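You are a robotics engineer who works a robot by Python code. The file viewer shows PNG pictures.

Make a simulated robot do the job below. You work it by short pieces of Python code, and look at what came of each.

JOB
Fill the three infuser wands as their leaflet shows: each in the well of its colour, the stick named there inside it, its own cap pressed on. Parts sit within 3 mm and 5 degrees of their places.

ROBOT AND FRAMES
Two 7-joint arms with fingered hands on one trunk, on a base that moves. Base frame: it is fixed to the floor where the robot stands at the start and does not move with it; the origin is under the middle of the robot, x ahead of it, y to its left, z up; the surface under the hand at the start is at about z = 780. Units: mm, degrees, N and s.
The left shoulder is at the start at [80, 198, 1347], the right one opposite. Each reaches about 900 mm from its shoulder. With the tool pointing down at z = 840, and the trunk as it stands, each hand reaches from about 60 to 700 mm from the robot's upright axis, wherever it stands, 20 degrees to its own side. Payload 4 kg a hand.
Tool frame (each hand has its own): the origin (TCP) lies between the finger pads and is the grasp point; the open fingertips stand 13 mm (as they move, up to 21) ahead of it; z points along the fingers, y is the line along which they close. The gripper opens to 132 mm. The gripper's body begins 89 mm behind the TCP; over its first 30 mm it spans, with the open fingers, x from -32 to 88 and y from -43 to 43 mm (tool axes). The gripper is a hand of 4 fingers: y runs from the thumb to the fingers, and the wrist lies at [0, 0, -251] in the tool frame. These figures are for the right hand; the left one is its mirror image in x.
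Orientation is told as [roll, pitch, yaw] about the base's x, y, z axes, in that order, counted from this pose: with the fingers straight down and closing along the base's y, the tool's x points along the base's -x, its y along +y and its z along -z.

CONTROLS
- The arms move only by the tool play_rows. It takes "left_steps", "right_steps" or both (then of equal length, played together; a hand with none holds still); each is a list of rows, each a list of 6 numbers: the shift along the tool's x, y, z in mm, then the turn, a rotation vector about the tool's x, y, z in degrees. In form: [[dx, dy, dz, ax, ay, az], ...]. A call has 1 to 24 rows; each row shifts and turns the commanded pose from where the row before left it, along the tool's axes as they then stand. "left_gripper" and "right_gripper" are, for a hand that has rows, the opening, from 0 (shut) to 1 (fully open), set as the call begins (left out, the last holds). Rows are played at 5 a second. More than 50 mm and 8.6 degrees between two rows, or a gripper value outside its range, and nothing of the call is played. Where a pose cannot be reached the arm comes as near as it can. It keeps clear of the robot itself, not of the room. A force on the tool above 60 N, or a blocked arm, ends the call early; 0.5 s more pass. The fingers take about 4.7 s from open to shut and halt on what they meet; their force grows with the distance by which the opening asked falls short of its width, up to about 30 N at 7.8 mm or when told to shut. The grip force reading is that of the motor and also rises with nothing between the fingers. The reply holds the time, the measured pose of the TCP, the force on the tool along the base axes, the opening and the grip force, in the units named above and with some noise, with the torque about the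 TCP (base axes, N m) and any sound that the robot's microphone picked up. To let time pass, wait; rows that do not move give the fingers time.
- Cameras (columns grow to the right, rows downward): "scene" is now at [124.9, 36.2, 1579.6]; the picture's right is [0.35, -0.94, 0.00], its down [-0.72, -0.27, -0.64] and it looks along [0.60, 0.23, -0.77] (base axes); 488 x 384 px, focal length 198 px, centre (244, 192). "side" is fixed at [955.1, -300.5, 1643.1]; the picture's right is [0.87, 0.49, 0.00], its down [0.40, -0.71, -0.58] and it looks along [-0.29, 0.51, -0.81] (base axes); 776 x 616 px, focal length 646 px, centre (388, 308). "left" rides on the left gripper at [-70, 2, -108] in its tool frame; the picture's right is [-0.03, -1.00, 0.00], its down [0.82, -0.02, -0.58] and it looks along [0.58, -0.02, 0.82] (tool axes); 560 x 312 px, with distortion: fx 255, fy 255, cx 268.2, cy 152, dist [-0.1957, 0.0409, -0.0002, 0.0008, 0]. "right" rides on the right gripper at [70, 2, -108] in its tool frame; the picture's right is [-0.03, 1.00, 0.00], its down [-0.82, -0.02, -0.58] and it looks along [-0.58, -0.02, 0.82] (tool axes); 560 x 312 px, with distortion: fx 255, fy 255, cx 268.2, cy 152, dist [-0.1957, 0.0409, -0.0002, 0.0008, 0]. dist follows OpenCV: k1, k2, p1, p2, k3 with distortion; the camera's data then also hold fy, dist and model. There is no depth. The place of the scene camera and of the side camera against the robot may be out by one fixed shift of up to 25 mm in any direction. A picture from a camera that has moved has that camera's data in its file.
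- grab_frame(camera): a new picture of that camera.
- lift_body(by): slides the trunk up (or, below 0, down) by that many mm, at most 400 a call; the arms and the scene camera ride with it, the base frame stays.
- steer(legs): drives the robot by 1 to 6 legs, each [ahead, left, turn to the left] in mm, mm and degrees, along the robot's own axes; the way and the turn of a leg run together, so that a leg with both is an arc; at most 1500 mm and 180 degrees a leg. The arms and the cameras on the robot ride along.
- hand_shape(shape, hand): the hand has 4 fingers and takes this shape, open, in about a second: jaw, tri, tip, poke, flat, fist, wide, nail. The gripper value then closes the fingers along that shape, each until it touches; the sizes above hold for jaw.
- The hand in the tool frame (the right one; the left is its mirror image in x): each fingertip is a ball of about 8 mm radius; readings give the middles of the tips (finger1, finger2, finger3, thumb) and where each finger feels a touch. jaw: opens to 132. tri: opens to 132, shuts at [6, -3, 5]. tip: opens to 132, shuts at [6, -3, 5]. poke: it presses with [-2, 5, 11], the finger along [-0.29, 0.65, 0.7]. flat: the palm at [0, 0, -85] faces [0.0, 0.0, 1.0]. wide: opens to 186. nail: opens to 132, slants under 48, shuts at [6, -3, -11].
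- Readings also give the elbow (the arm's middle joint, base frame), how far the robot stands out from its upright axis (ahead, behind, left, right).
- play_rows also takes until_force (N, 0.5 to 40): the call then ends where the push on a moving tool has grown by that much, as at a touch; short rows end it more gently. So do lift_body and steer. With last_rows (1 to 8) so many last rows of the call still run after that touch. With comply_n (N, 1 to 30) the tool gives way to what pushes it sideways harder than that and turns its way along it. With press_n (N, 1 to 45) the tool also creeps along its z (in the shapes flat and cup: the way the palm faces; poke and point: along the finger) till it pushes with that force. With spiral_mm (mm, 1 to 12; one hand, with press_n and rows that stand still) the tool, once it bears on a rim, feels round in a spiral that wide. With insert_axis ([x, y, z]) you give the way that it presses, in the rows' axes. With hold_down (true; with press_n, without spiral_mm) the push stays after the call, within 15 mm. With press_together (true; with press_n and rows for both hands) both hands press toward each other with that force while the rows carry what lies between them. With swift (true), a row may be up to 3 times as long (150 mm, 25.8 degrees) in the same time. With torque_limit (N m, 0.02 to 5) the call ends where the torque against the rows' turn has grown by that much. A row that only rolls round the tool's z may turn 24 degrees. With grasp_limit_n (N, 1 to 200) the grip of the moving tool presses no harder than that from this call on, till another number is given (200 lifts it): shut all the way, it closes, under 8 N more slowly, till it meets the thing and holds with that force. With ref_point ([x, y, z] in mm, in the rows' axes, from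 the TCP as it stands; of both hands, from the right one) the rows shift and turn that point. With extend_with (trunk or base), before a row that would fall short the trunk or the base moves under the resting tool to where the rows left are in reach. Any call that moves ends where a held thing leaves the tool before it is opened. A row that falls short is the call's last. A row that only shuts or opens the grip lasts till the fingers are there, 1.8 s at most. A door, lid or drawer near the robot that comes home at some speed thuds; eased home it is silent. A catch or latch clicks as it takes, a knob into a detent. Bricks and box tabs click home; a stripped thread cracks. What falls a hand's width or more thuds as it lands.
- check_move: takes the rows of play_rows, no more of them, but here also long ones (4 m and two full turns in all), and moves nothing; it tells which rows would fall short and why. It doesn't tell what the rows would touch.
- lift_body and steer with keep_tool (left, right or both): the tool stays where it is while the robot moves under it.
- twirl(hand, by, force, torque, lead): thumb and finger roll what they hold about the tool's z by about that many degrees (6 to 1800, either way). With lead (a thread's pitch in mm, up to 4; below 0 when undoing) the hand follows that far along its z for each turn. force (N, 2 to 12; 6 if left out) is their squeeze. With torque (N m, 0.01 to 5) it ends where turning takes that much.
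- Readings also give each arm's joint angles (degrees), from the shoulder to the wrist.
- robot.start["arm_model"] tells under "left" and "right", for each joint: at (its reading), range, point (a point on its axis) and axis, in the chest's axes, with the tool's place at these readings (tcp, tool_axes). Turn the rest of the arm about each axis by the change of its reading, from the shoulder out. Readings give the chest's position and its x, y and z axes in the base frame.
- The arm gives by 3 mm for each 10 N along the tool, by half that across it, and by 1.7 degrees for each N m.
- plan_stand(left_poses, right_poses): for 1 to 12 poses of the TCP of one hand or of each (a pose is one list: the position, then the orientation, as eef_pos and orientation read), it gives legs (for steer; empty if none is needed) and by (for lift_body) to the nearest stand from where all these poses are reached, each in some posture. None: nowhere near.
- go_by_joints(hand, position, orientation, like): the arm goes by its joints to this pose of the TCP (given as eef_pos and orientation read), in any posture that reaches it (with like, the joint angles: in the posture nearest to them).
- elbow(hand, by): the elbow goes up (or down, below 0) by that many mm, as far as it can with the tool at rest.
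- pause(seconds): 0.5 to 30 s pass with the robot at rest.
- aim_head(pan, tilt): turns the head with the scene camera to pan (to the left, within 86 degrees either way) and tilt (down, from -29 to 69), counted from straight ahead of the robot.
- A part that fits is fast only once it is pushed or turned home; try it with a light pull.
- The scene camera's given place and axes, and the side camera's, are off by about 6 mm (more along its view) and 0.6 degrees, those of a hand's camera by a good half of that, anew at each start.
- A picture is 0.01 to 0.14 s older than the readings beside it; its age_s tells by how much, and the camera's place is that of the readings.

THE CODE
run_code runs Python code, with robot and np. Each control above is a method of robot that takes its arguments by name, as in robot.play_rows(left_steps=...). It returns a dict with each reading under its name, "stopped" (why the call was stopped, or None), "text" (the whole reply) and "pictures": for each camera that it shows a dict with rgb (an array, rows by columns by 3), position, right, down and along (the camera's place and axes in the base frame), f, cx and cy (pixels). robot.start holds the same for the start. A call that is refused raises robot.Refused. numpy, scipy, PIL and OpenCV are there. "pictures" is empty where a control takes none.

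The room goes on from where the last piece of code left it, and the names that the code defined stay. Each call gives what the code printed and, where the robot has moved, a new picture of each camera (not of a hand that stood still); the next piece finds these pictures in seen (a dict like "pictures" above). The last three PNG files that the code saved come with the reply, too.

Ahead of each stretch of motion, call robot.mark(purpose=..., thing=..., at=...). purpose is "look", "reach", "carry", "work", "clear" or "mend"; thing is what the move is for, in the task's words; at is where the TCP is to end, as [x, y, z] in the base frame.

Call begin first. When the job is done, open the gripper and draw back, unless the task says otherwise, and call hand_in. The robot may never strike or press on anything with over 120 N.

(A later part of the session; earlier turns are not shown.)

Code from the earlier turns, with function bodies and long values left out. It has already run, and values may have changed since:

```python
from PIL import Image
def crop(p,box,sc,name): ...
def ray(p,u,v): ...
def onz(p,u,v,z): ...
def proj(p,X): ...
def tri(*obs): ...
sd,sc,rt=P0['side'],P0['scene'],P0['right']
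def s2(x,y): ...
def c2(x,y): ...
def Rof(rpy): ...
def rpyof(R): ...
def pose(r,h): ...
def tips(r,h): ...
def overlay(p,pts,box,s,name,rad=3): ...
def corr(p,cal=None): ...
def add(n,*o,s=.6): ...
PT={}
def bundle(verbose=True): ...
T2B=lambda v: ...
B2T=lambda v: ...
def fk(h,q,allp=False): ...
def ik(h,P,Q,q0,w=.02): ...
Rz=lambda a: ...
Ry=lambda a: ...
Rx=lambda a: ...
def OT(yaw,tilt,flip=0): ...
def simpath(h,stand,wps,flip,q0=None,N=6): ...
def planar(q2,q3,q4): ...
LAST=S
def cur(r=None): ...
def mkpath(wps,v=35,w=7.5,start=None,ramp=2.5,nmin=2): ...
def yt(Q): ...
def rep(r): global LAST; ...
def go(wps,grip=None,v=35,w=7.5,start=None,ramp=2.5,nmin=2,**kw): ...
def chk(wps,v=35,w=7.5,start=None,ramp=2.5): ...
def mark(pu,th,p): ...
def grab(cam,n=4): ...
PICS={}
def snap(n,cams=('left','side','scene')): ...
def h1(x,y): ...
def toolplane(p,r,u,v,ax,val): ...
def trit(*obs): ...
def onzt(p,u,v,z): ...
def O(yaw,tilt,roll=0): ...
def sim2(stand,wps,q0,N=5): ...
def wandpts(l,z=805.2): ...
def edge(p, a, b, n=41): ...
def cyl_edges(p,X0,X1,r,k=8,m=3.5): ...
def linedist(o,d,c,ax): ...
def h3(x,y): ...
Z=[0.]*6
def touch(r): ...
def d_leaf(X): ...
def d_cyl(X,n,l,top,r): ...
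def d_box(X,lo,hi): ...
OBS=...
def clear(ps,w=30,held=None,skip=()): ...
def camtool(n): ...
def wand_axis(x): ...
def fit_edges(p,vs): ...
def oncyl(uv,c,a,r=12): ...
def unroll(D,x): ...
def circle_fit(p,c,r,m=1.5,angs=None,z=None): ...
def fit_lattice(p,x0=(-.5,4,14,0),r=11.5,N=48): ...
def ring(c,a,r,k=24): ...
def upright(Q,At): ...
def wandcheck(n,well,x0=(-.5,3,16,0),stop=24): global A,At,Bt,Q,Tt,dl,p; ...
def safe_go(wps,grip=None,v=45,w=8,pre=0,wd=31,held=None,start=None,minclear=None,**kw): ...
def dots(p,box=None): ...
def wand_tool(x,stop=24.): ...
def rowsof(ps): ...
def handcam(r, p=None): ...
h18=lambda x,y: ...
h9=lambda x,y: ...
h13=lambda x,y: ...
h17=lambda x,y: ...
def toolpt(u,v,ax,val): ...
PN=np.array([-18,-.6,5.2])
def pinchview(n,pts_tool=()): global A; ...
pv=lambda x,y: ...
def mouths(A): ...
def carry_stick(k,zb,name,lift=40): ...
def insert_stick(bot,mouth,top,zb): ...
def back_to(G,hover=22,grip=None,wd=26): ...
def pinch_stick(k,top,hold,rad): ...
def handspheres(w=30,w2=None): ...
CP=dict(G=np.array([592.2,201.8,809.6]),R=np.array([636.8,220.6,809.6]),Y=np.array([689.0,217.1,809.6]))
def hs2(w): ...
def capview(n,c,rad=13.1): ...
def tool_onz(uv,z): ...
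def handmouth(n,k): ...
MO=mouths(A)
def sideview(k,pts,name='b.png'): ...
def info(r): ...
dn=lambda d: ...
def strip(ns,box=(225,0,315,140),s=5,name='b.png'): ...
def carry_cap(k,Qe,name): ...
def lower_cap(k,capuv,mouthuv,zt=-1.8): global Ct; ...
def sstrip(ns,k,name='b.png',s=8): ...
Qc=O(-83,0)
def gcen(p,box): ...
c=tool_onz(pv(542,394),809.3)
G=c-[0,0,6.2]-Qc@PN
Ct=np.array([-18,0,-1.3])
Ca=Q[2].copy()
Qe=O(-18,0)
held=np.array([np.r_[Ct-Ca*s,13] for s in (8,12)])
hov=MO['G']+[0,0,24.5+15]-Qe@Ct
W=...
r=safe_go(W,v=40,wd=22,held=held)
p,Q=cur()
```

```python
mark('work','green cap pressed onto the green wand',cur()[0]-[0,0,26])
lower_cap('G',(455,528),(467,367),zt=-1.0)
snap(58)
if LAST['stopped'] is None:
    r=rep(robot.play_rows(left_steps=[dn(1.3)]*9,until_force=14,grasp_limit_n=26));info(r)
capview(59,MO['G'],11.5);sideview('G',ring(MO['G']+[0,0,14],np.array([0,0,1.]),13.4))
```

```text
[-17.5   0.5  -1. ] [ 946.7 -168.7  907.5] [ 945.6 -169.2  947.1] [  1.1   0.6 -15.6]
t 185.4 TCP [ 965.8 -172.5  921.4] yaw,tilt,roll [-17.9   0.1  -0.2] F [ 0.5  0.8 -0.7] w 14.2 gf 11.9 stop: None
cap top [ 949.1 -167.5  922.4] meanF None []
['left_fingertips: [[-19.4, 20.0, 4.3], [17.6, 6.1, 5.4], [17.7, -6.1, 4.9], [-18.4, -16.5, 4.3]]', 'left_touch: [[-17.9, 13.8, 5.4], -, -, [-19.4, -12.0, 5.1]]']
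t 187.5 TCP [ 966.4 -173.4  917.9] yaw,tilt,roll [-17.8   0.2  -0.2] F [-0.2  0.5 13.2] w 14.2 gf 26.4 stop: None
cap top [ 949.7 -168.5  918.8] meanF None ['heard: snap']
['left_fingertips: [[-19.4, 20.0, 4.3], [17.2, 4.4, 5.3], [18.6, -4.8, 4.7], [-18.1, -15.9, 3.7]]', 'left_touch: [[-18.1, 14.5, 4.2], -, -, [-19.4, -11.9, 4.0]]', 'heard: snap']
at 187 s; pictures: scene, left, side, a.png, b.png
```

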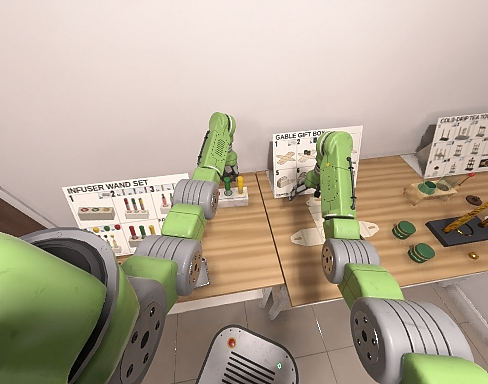

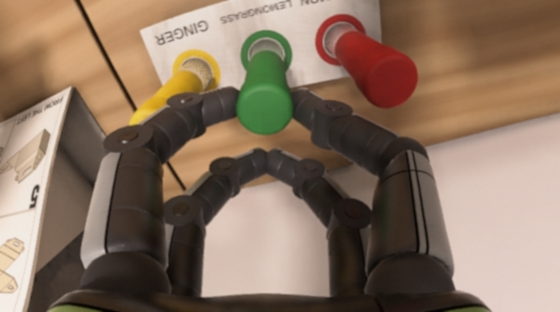

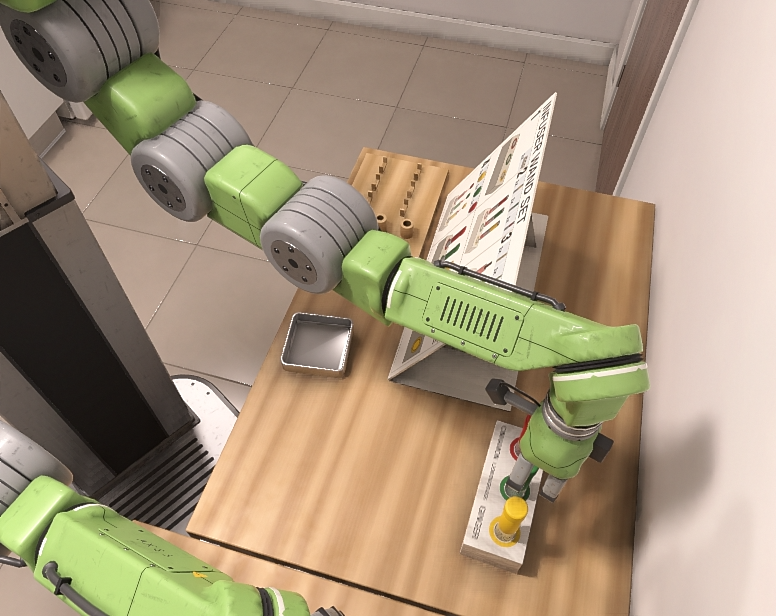

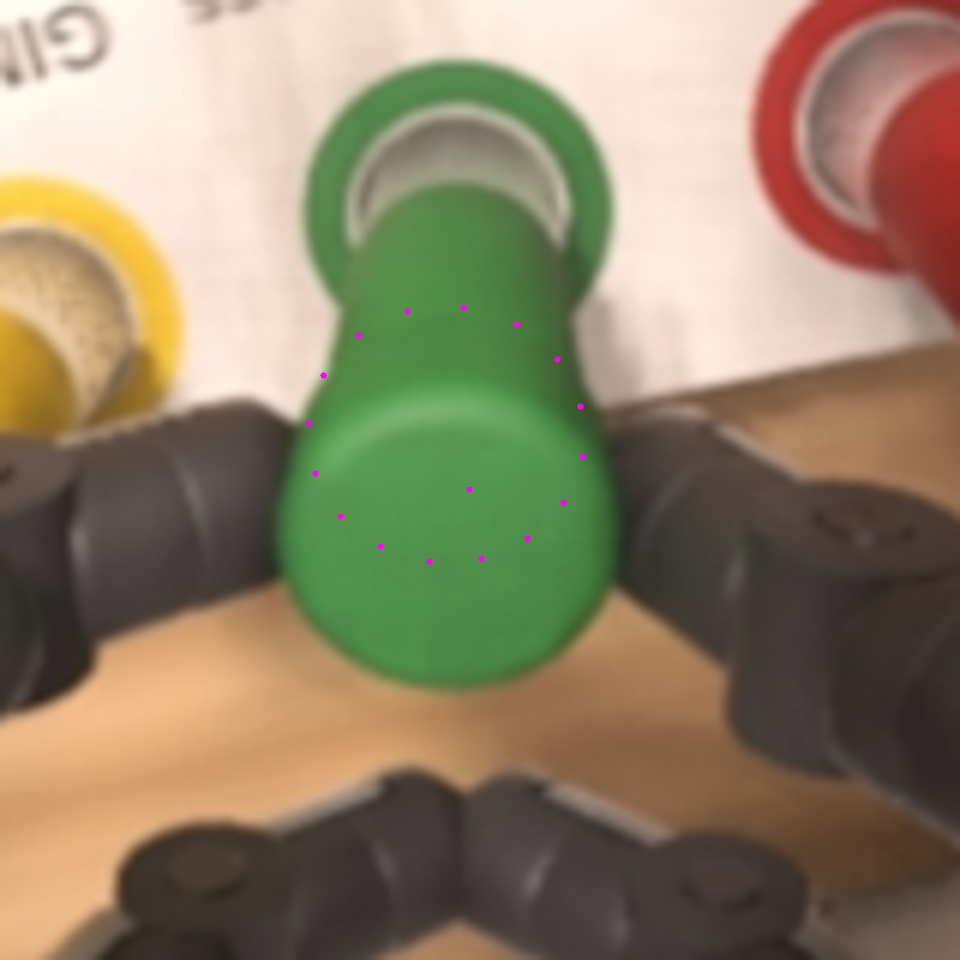

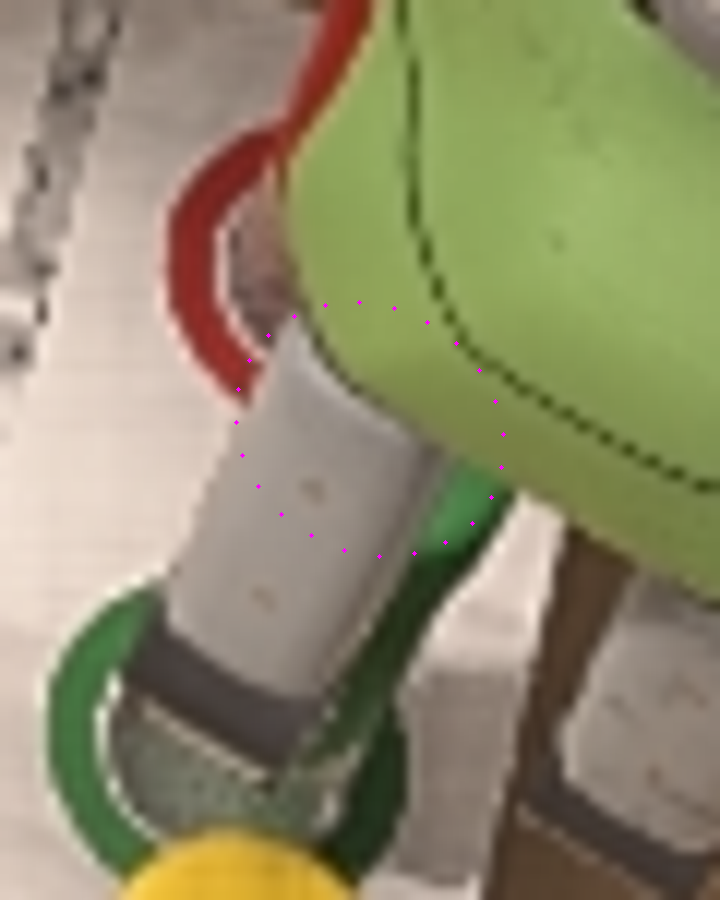

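```python
row=[*map(float,cur()[1].T@np.array([-.3,.1,3.7])),0,0,0]
r=rep(robot.play_rows(left_steps=[row]*4));info(r)
A=snap(60);sstrip([58,59,60],'G',s=10);strip([58,59,60],box=(225,10,315,140),name='a.png')
```

```text
t 188.6 TCP [ 963.4 -172.4  924.2] yaw,tilt,roll [-17.9   0.2  -0.2] F [-0.1  0.2  0.3] w 14.1 gf 25.6 stop: None
cap top [ 946.6 -167.5  925.1] meanF None []
['left_fingertips: [[-19.4, 20.0, 4.3], [17.2, 4.4, 5.3], [18.6, -4.8, 4.7], [-18.1, -15.9, 3.7]]', 'left_touch: [[-17.3, 14.5, 3.5], -, -, [-18.7, -12.4, 3.7]]']
at 189 s; pictures: scene, left, side, b.png, a.png
```

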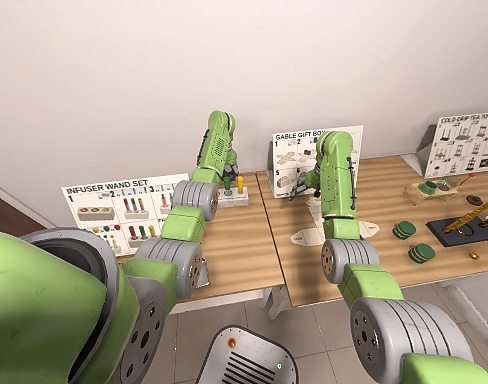

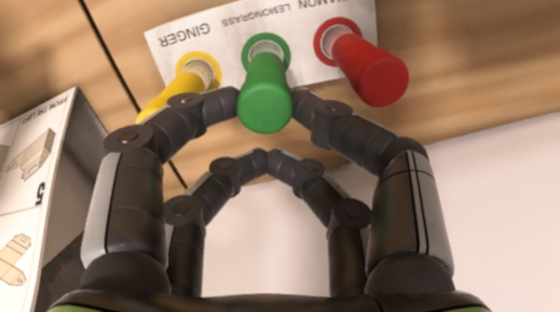

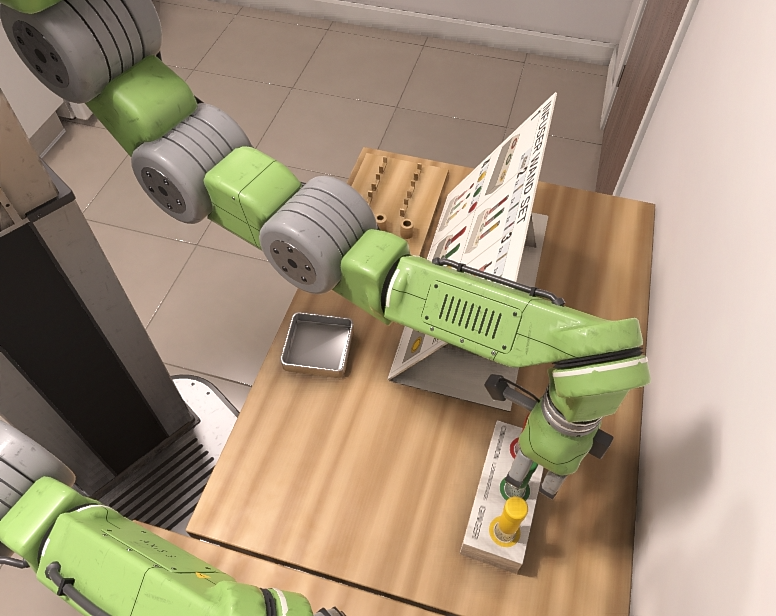

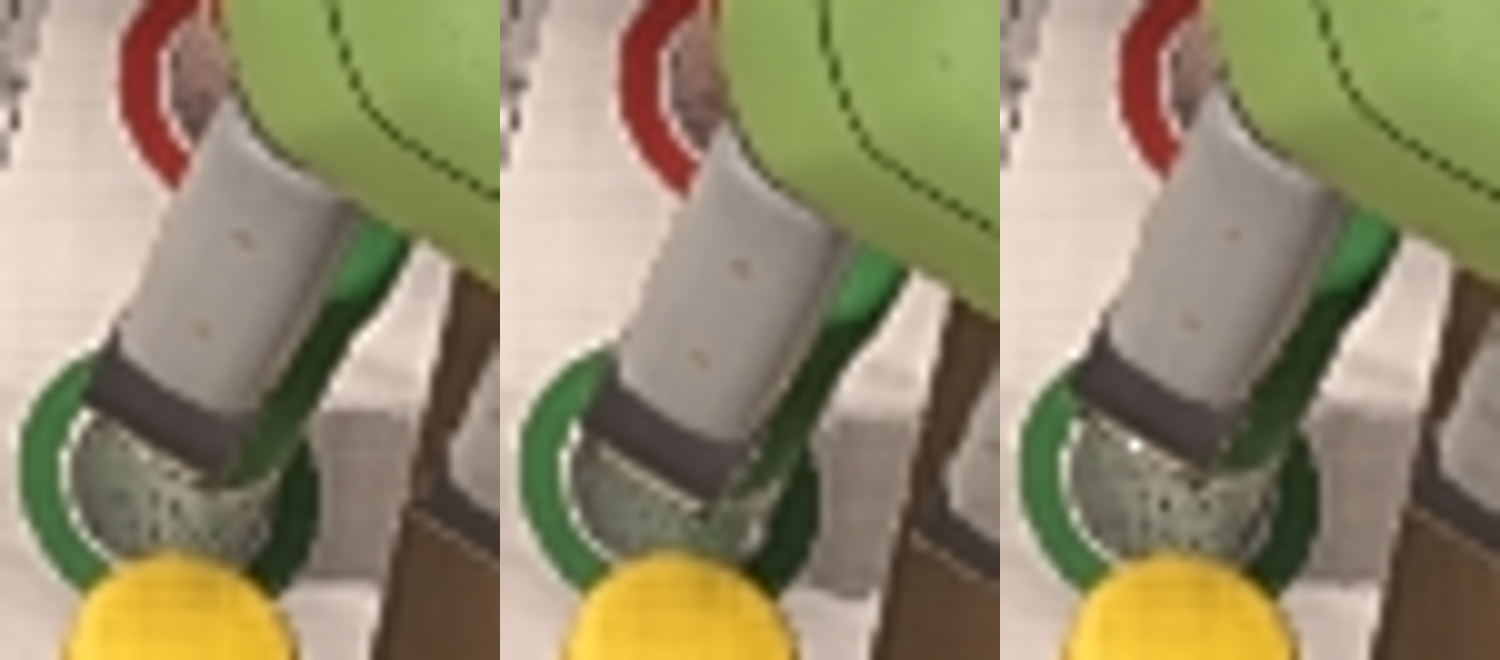

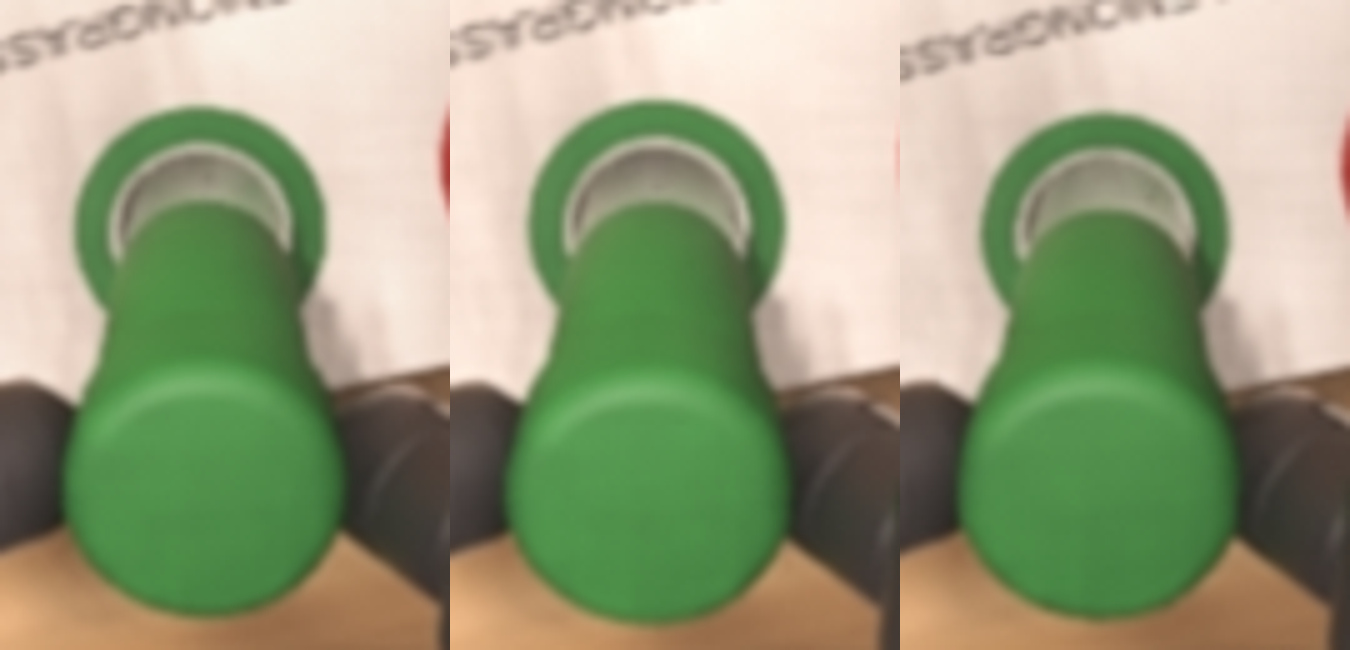

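```python
r=rep(robot.play_rows(left_steps=[dn(3.2)]*2));info(r)
mark('clear','green cap',(805,-180,945))
r=rep(robot.play_rows(left_steps=[Z],left_gripper=33/132));touch(r)
p,Q=cur()
r=safe_go([(p+[0,0,38],Q)],v=20,wd=33)
p,Q=cur()
r=safe_go([((885,-178,962),O(-8,12)),((805,-180,945),O(3,30))],v=30,w=6,wd=100,grip=1.0)
A=snap(61)
for k in 'RGY':
    w_=circle_fit(sd,B2T(PT['w'+k]),19.6,2)[0];t_=circle_fit(A['side'],MO[k]+[0,0,14],13.2,2.0);print(k,w_,t_,t_[0]-w_)
crop(A['left'],(170,30,380,200),6,'a.png');crop(A['side'],(450,395,580,580),6,'b.png')
d=np.abs(A['side']['rgb'].astype(int)-sd['rgb']).sum(2);Image.fromarray(np.clip(d*2,0,255).astype(np.uint8)).save('c.png')
```

```text
t 189.7 TCP [ 965.  -173.2  918.9] yaw,tilt,roll [-17.9   0.1  -0.2] F [-0.1  0.   2.9] w 14.1 gf 26.3 stop: None
cap top [ 948.3 -168.3  919.9] meanF None []
['left_fingertips: [[-19.4, 20.0, 4.3], [17.2, 4.4, 5.3], [18.6, -4.8, 4.7], [-18.1, -15.9, 3.7]]', 'left_touch: [[-18.2, 15.6, 3.8], -, -, [-19.1, -12.0, 4.3]]']
t 191.9 TCP [ 963.1 -173.5  918.8] yaw,tilt,roll [-17.9   0.1  -0.2] F [ 0.   0.5 -0.1] w 33.9 gf 0.2 stop: None
['left_fingertips: [[-18.2, 24.5, 4.0], [17.8, 24.3, 4.8], [17.6, -24.0, 4.9], [-19.2, -25.3, 5.0]]']
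{'leaf': (98, 0), 'tray': (306, 0), 'stand': (73, 0), 'table': (125, 0), 'wandG': (5, 0), 'wandY': (4, 0), 'wandR': (3, 0), 'hG': (528, 0), 'hR': (502, 0), 'hY': (474, 0)}
4 every row is in reach
t 193.2 TCP [ 963.7 -173.5  954.4] yaw,tilt,roll [-17.9   0.1  -0.2] F [ 1.3 -0.1  0.4] w 33.9 gf 0.1 stop: None
{'leaf': (68, 4), 'tray': (176, 9), 'stand': (109, 0), 'table': (143, 9), 'wandG': (52, 2), 'wandY': (19, 0), 'wandR': (19, 0), 'hG': (428, 9), 'hR': (408, 9), 'hY': (394, 9)}
9 every row is in reach
t 195.6 TCP [ 804.  -178.9  947. ] yaw,tilt,roll [ 2.8 30.1 -0.1] F [ 0.1 -0.3  0.3] w 132.1 gf 0.0 stop: None
R [ 950.4 -110.4  829.7] (array([ 950.4, -109.5,  921.5]), 12.83, 0.17) [ 0.1  0.9 91.8]
G [ 947.1 -168.6  830.3] (array([ 947. , -167.1,  921.5]), 13.02, 0.2) [-0.1  1.4 91.2]
Y [ 943.9 -226.2  829.6] (array([ 944.2, -226.3,  921.5]), 13.26, 0.18) [ 0.3 -0.  91.9]
at 196 s; pictures: scene, left, side, a.png, b.png, c.png
```

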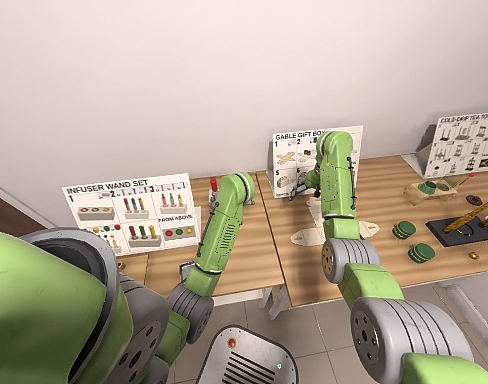

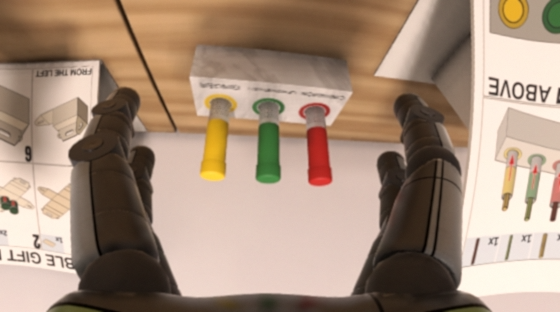

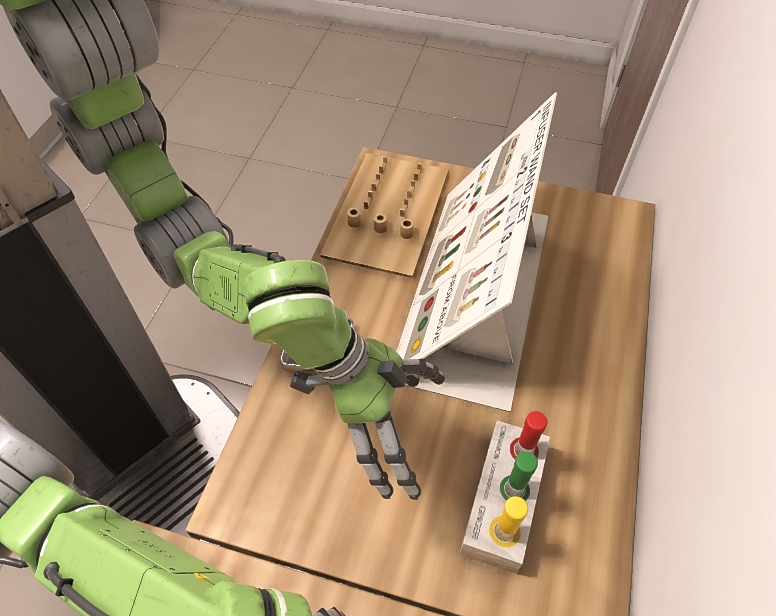

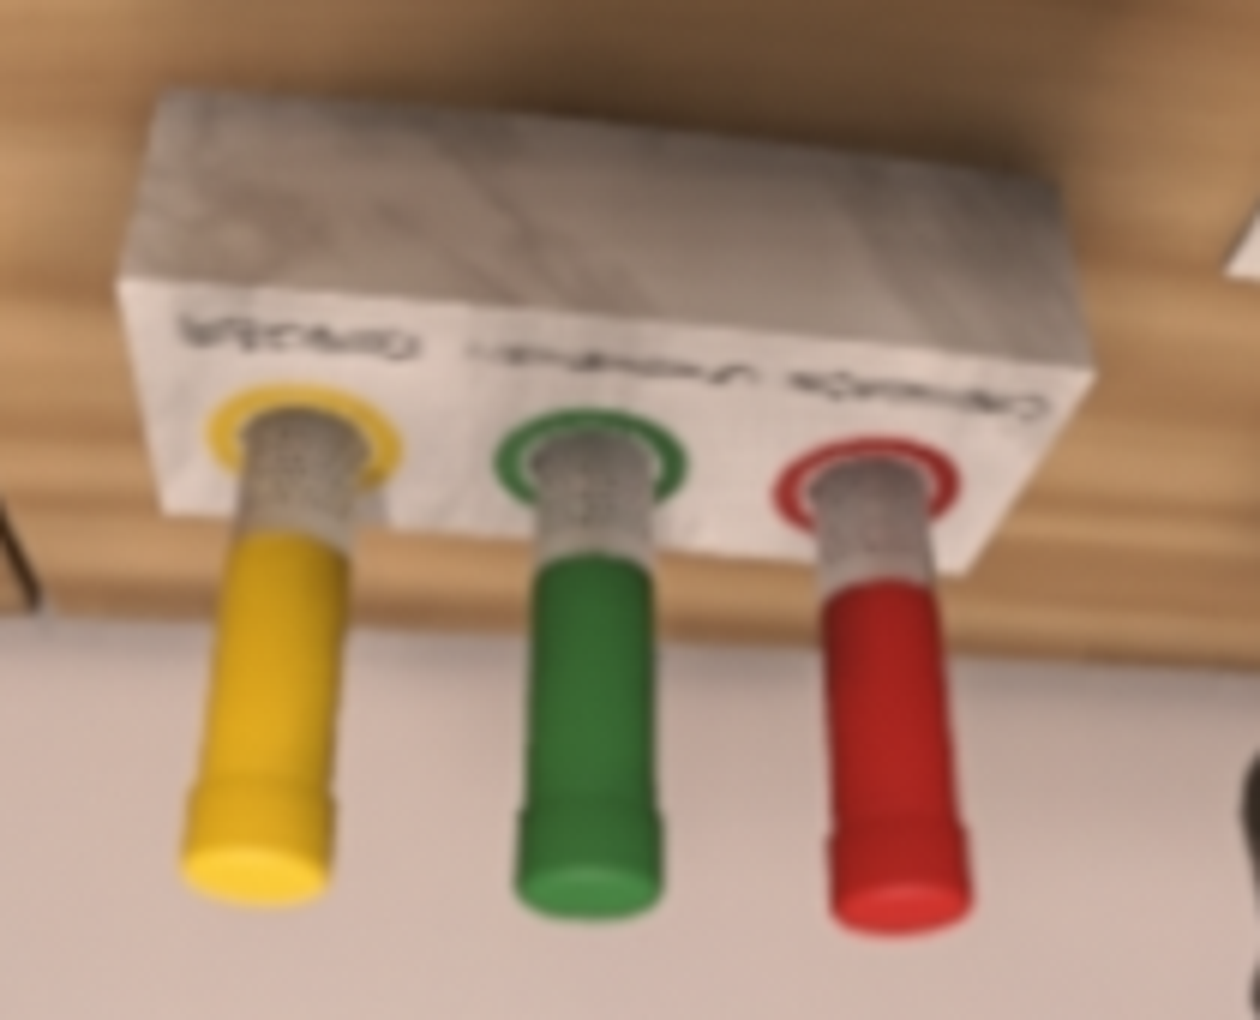

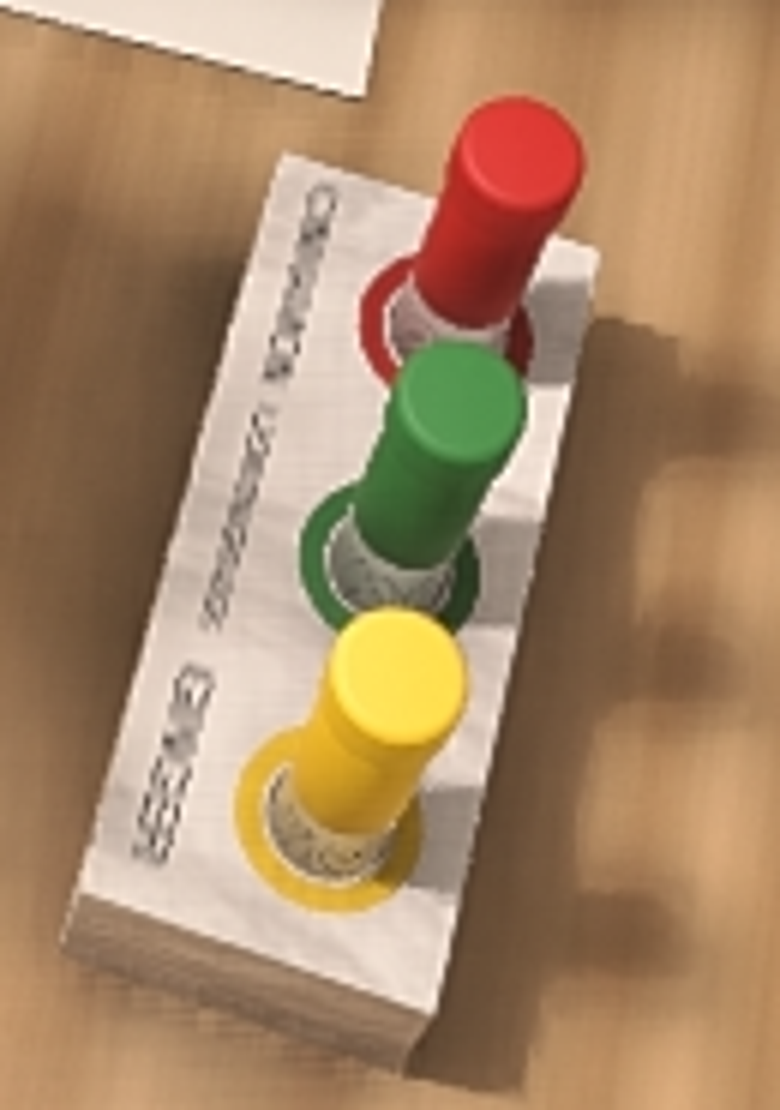

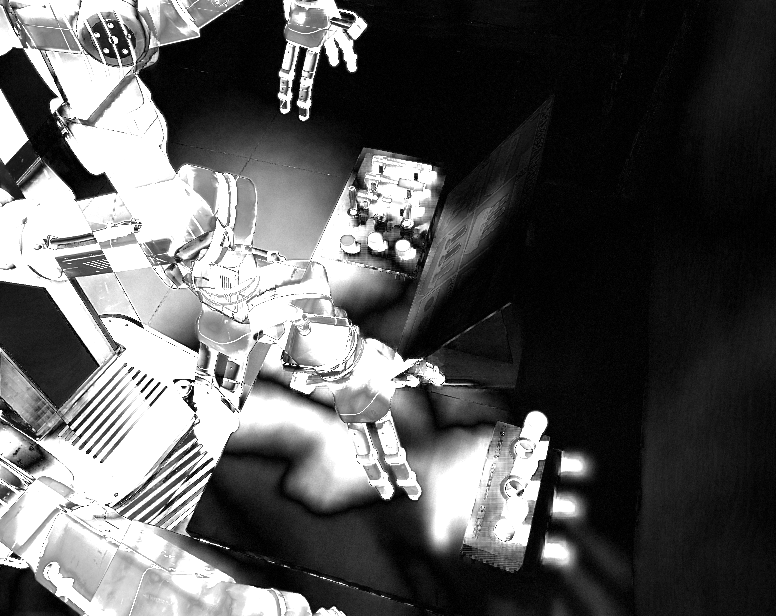

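Request:
hand_in()

```text
Handed in.
```

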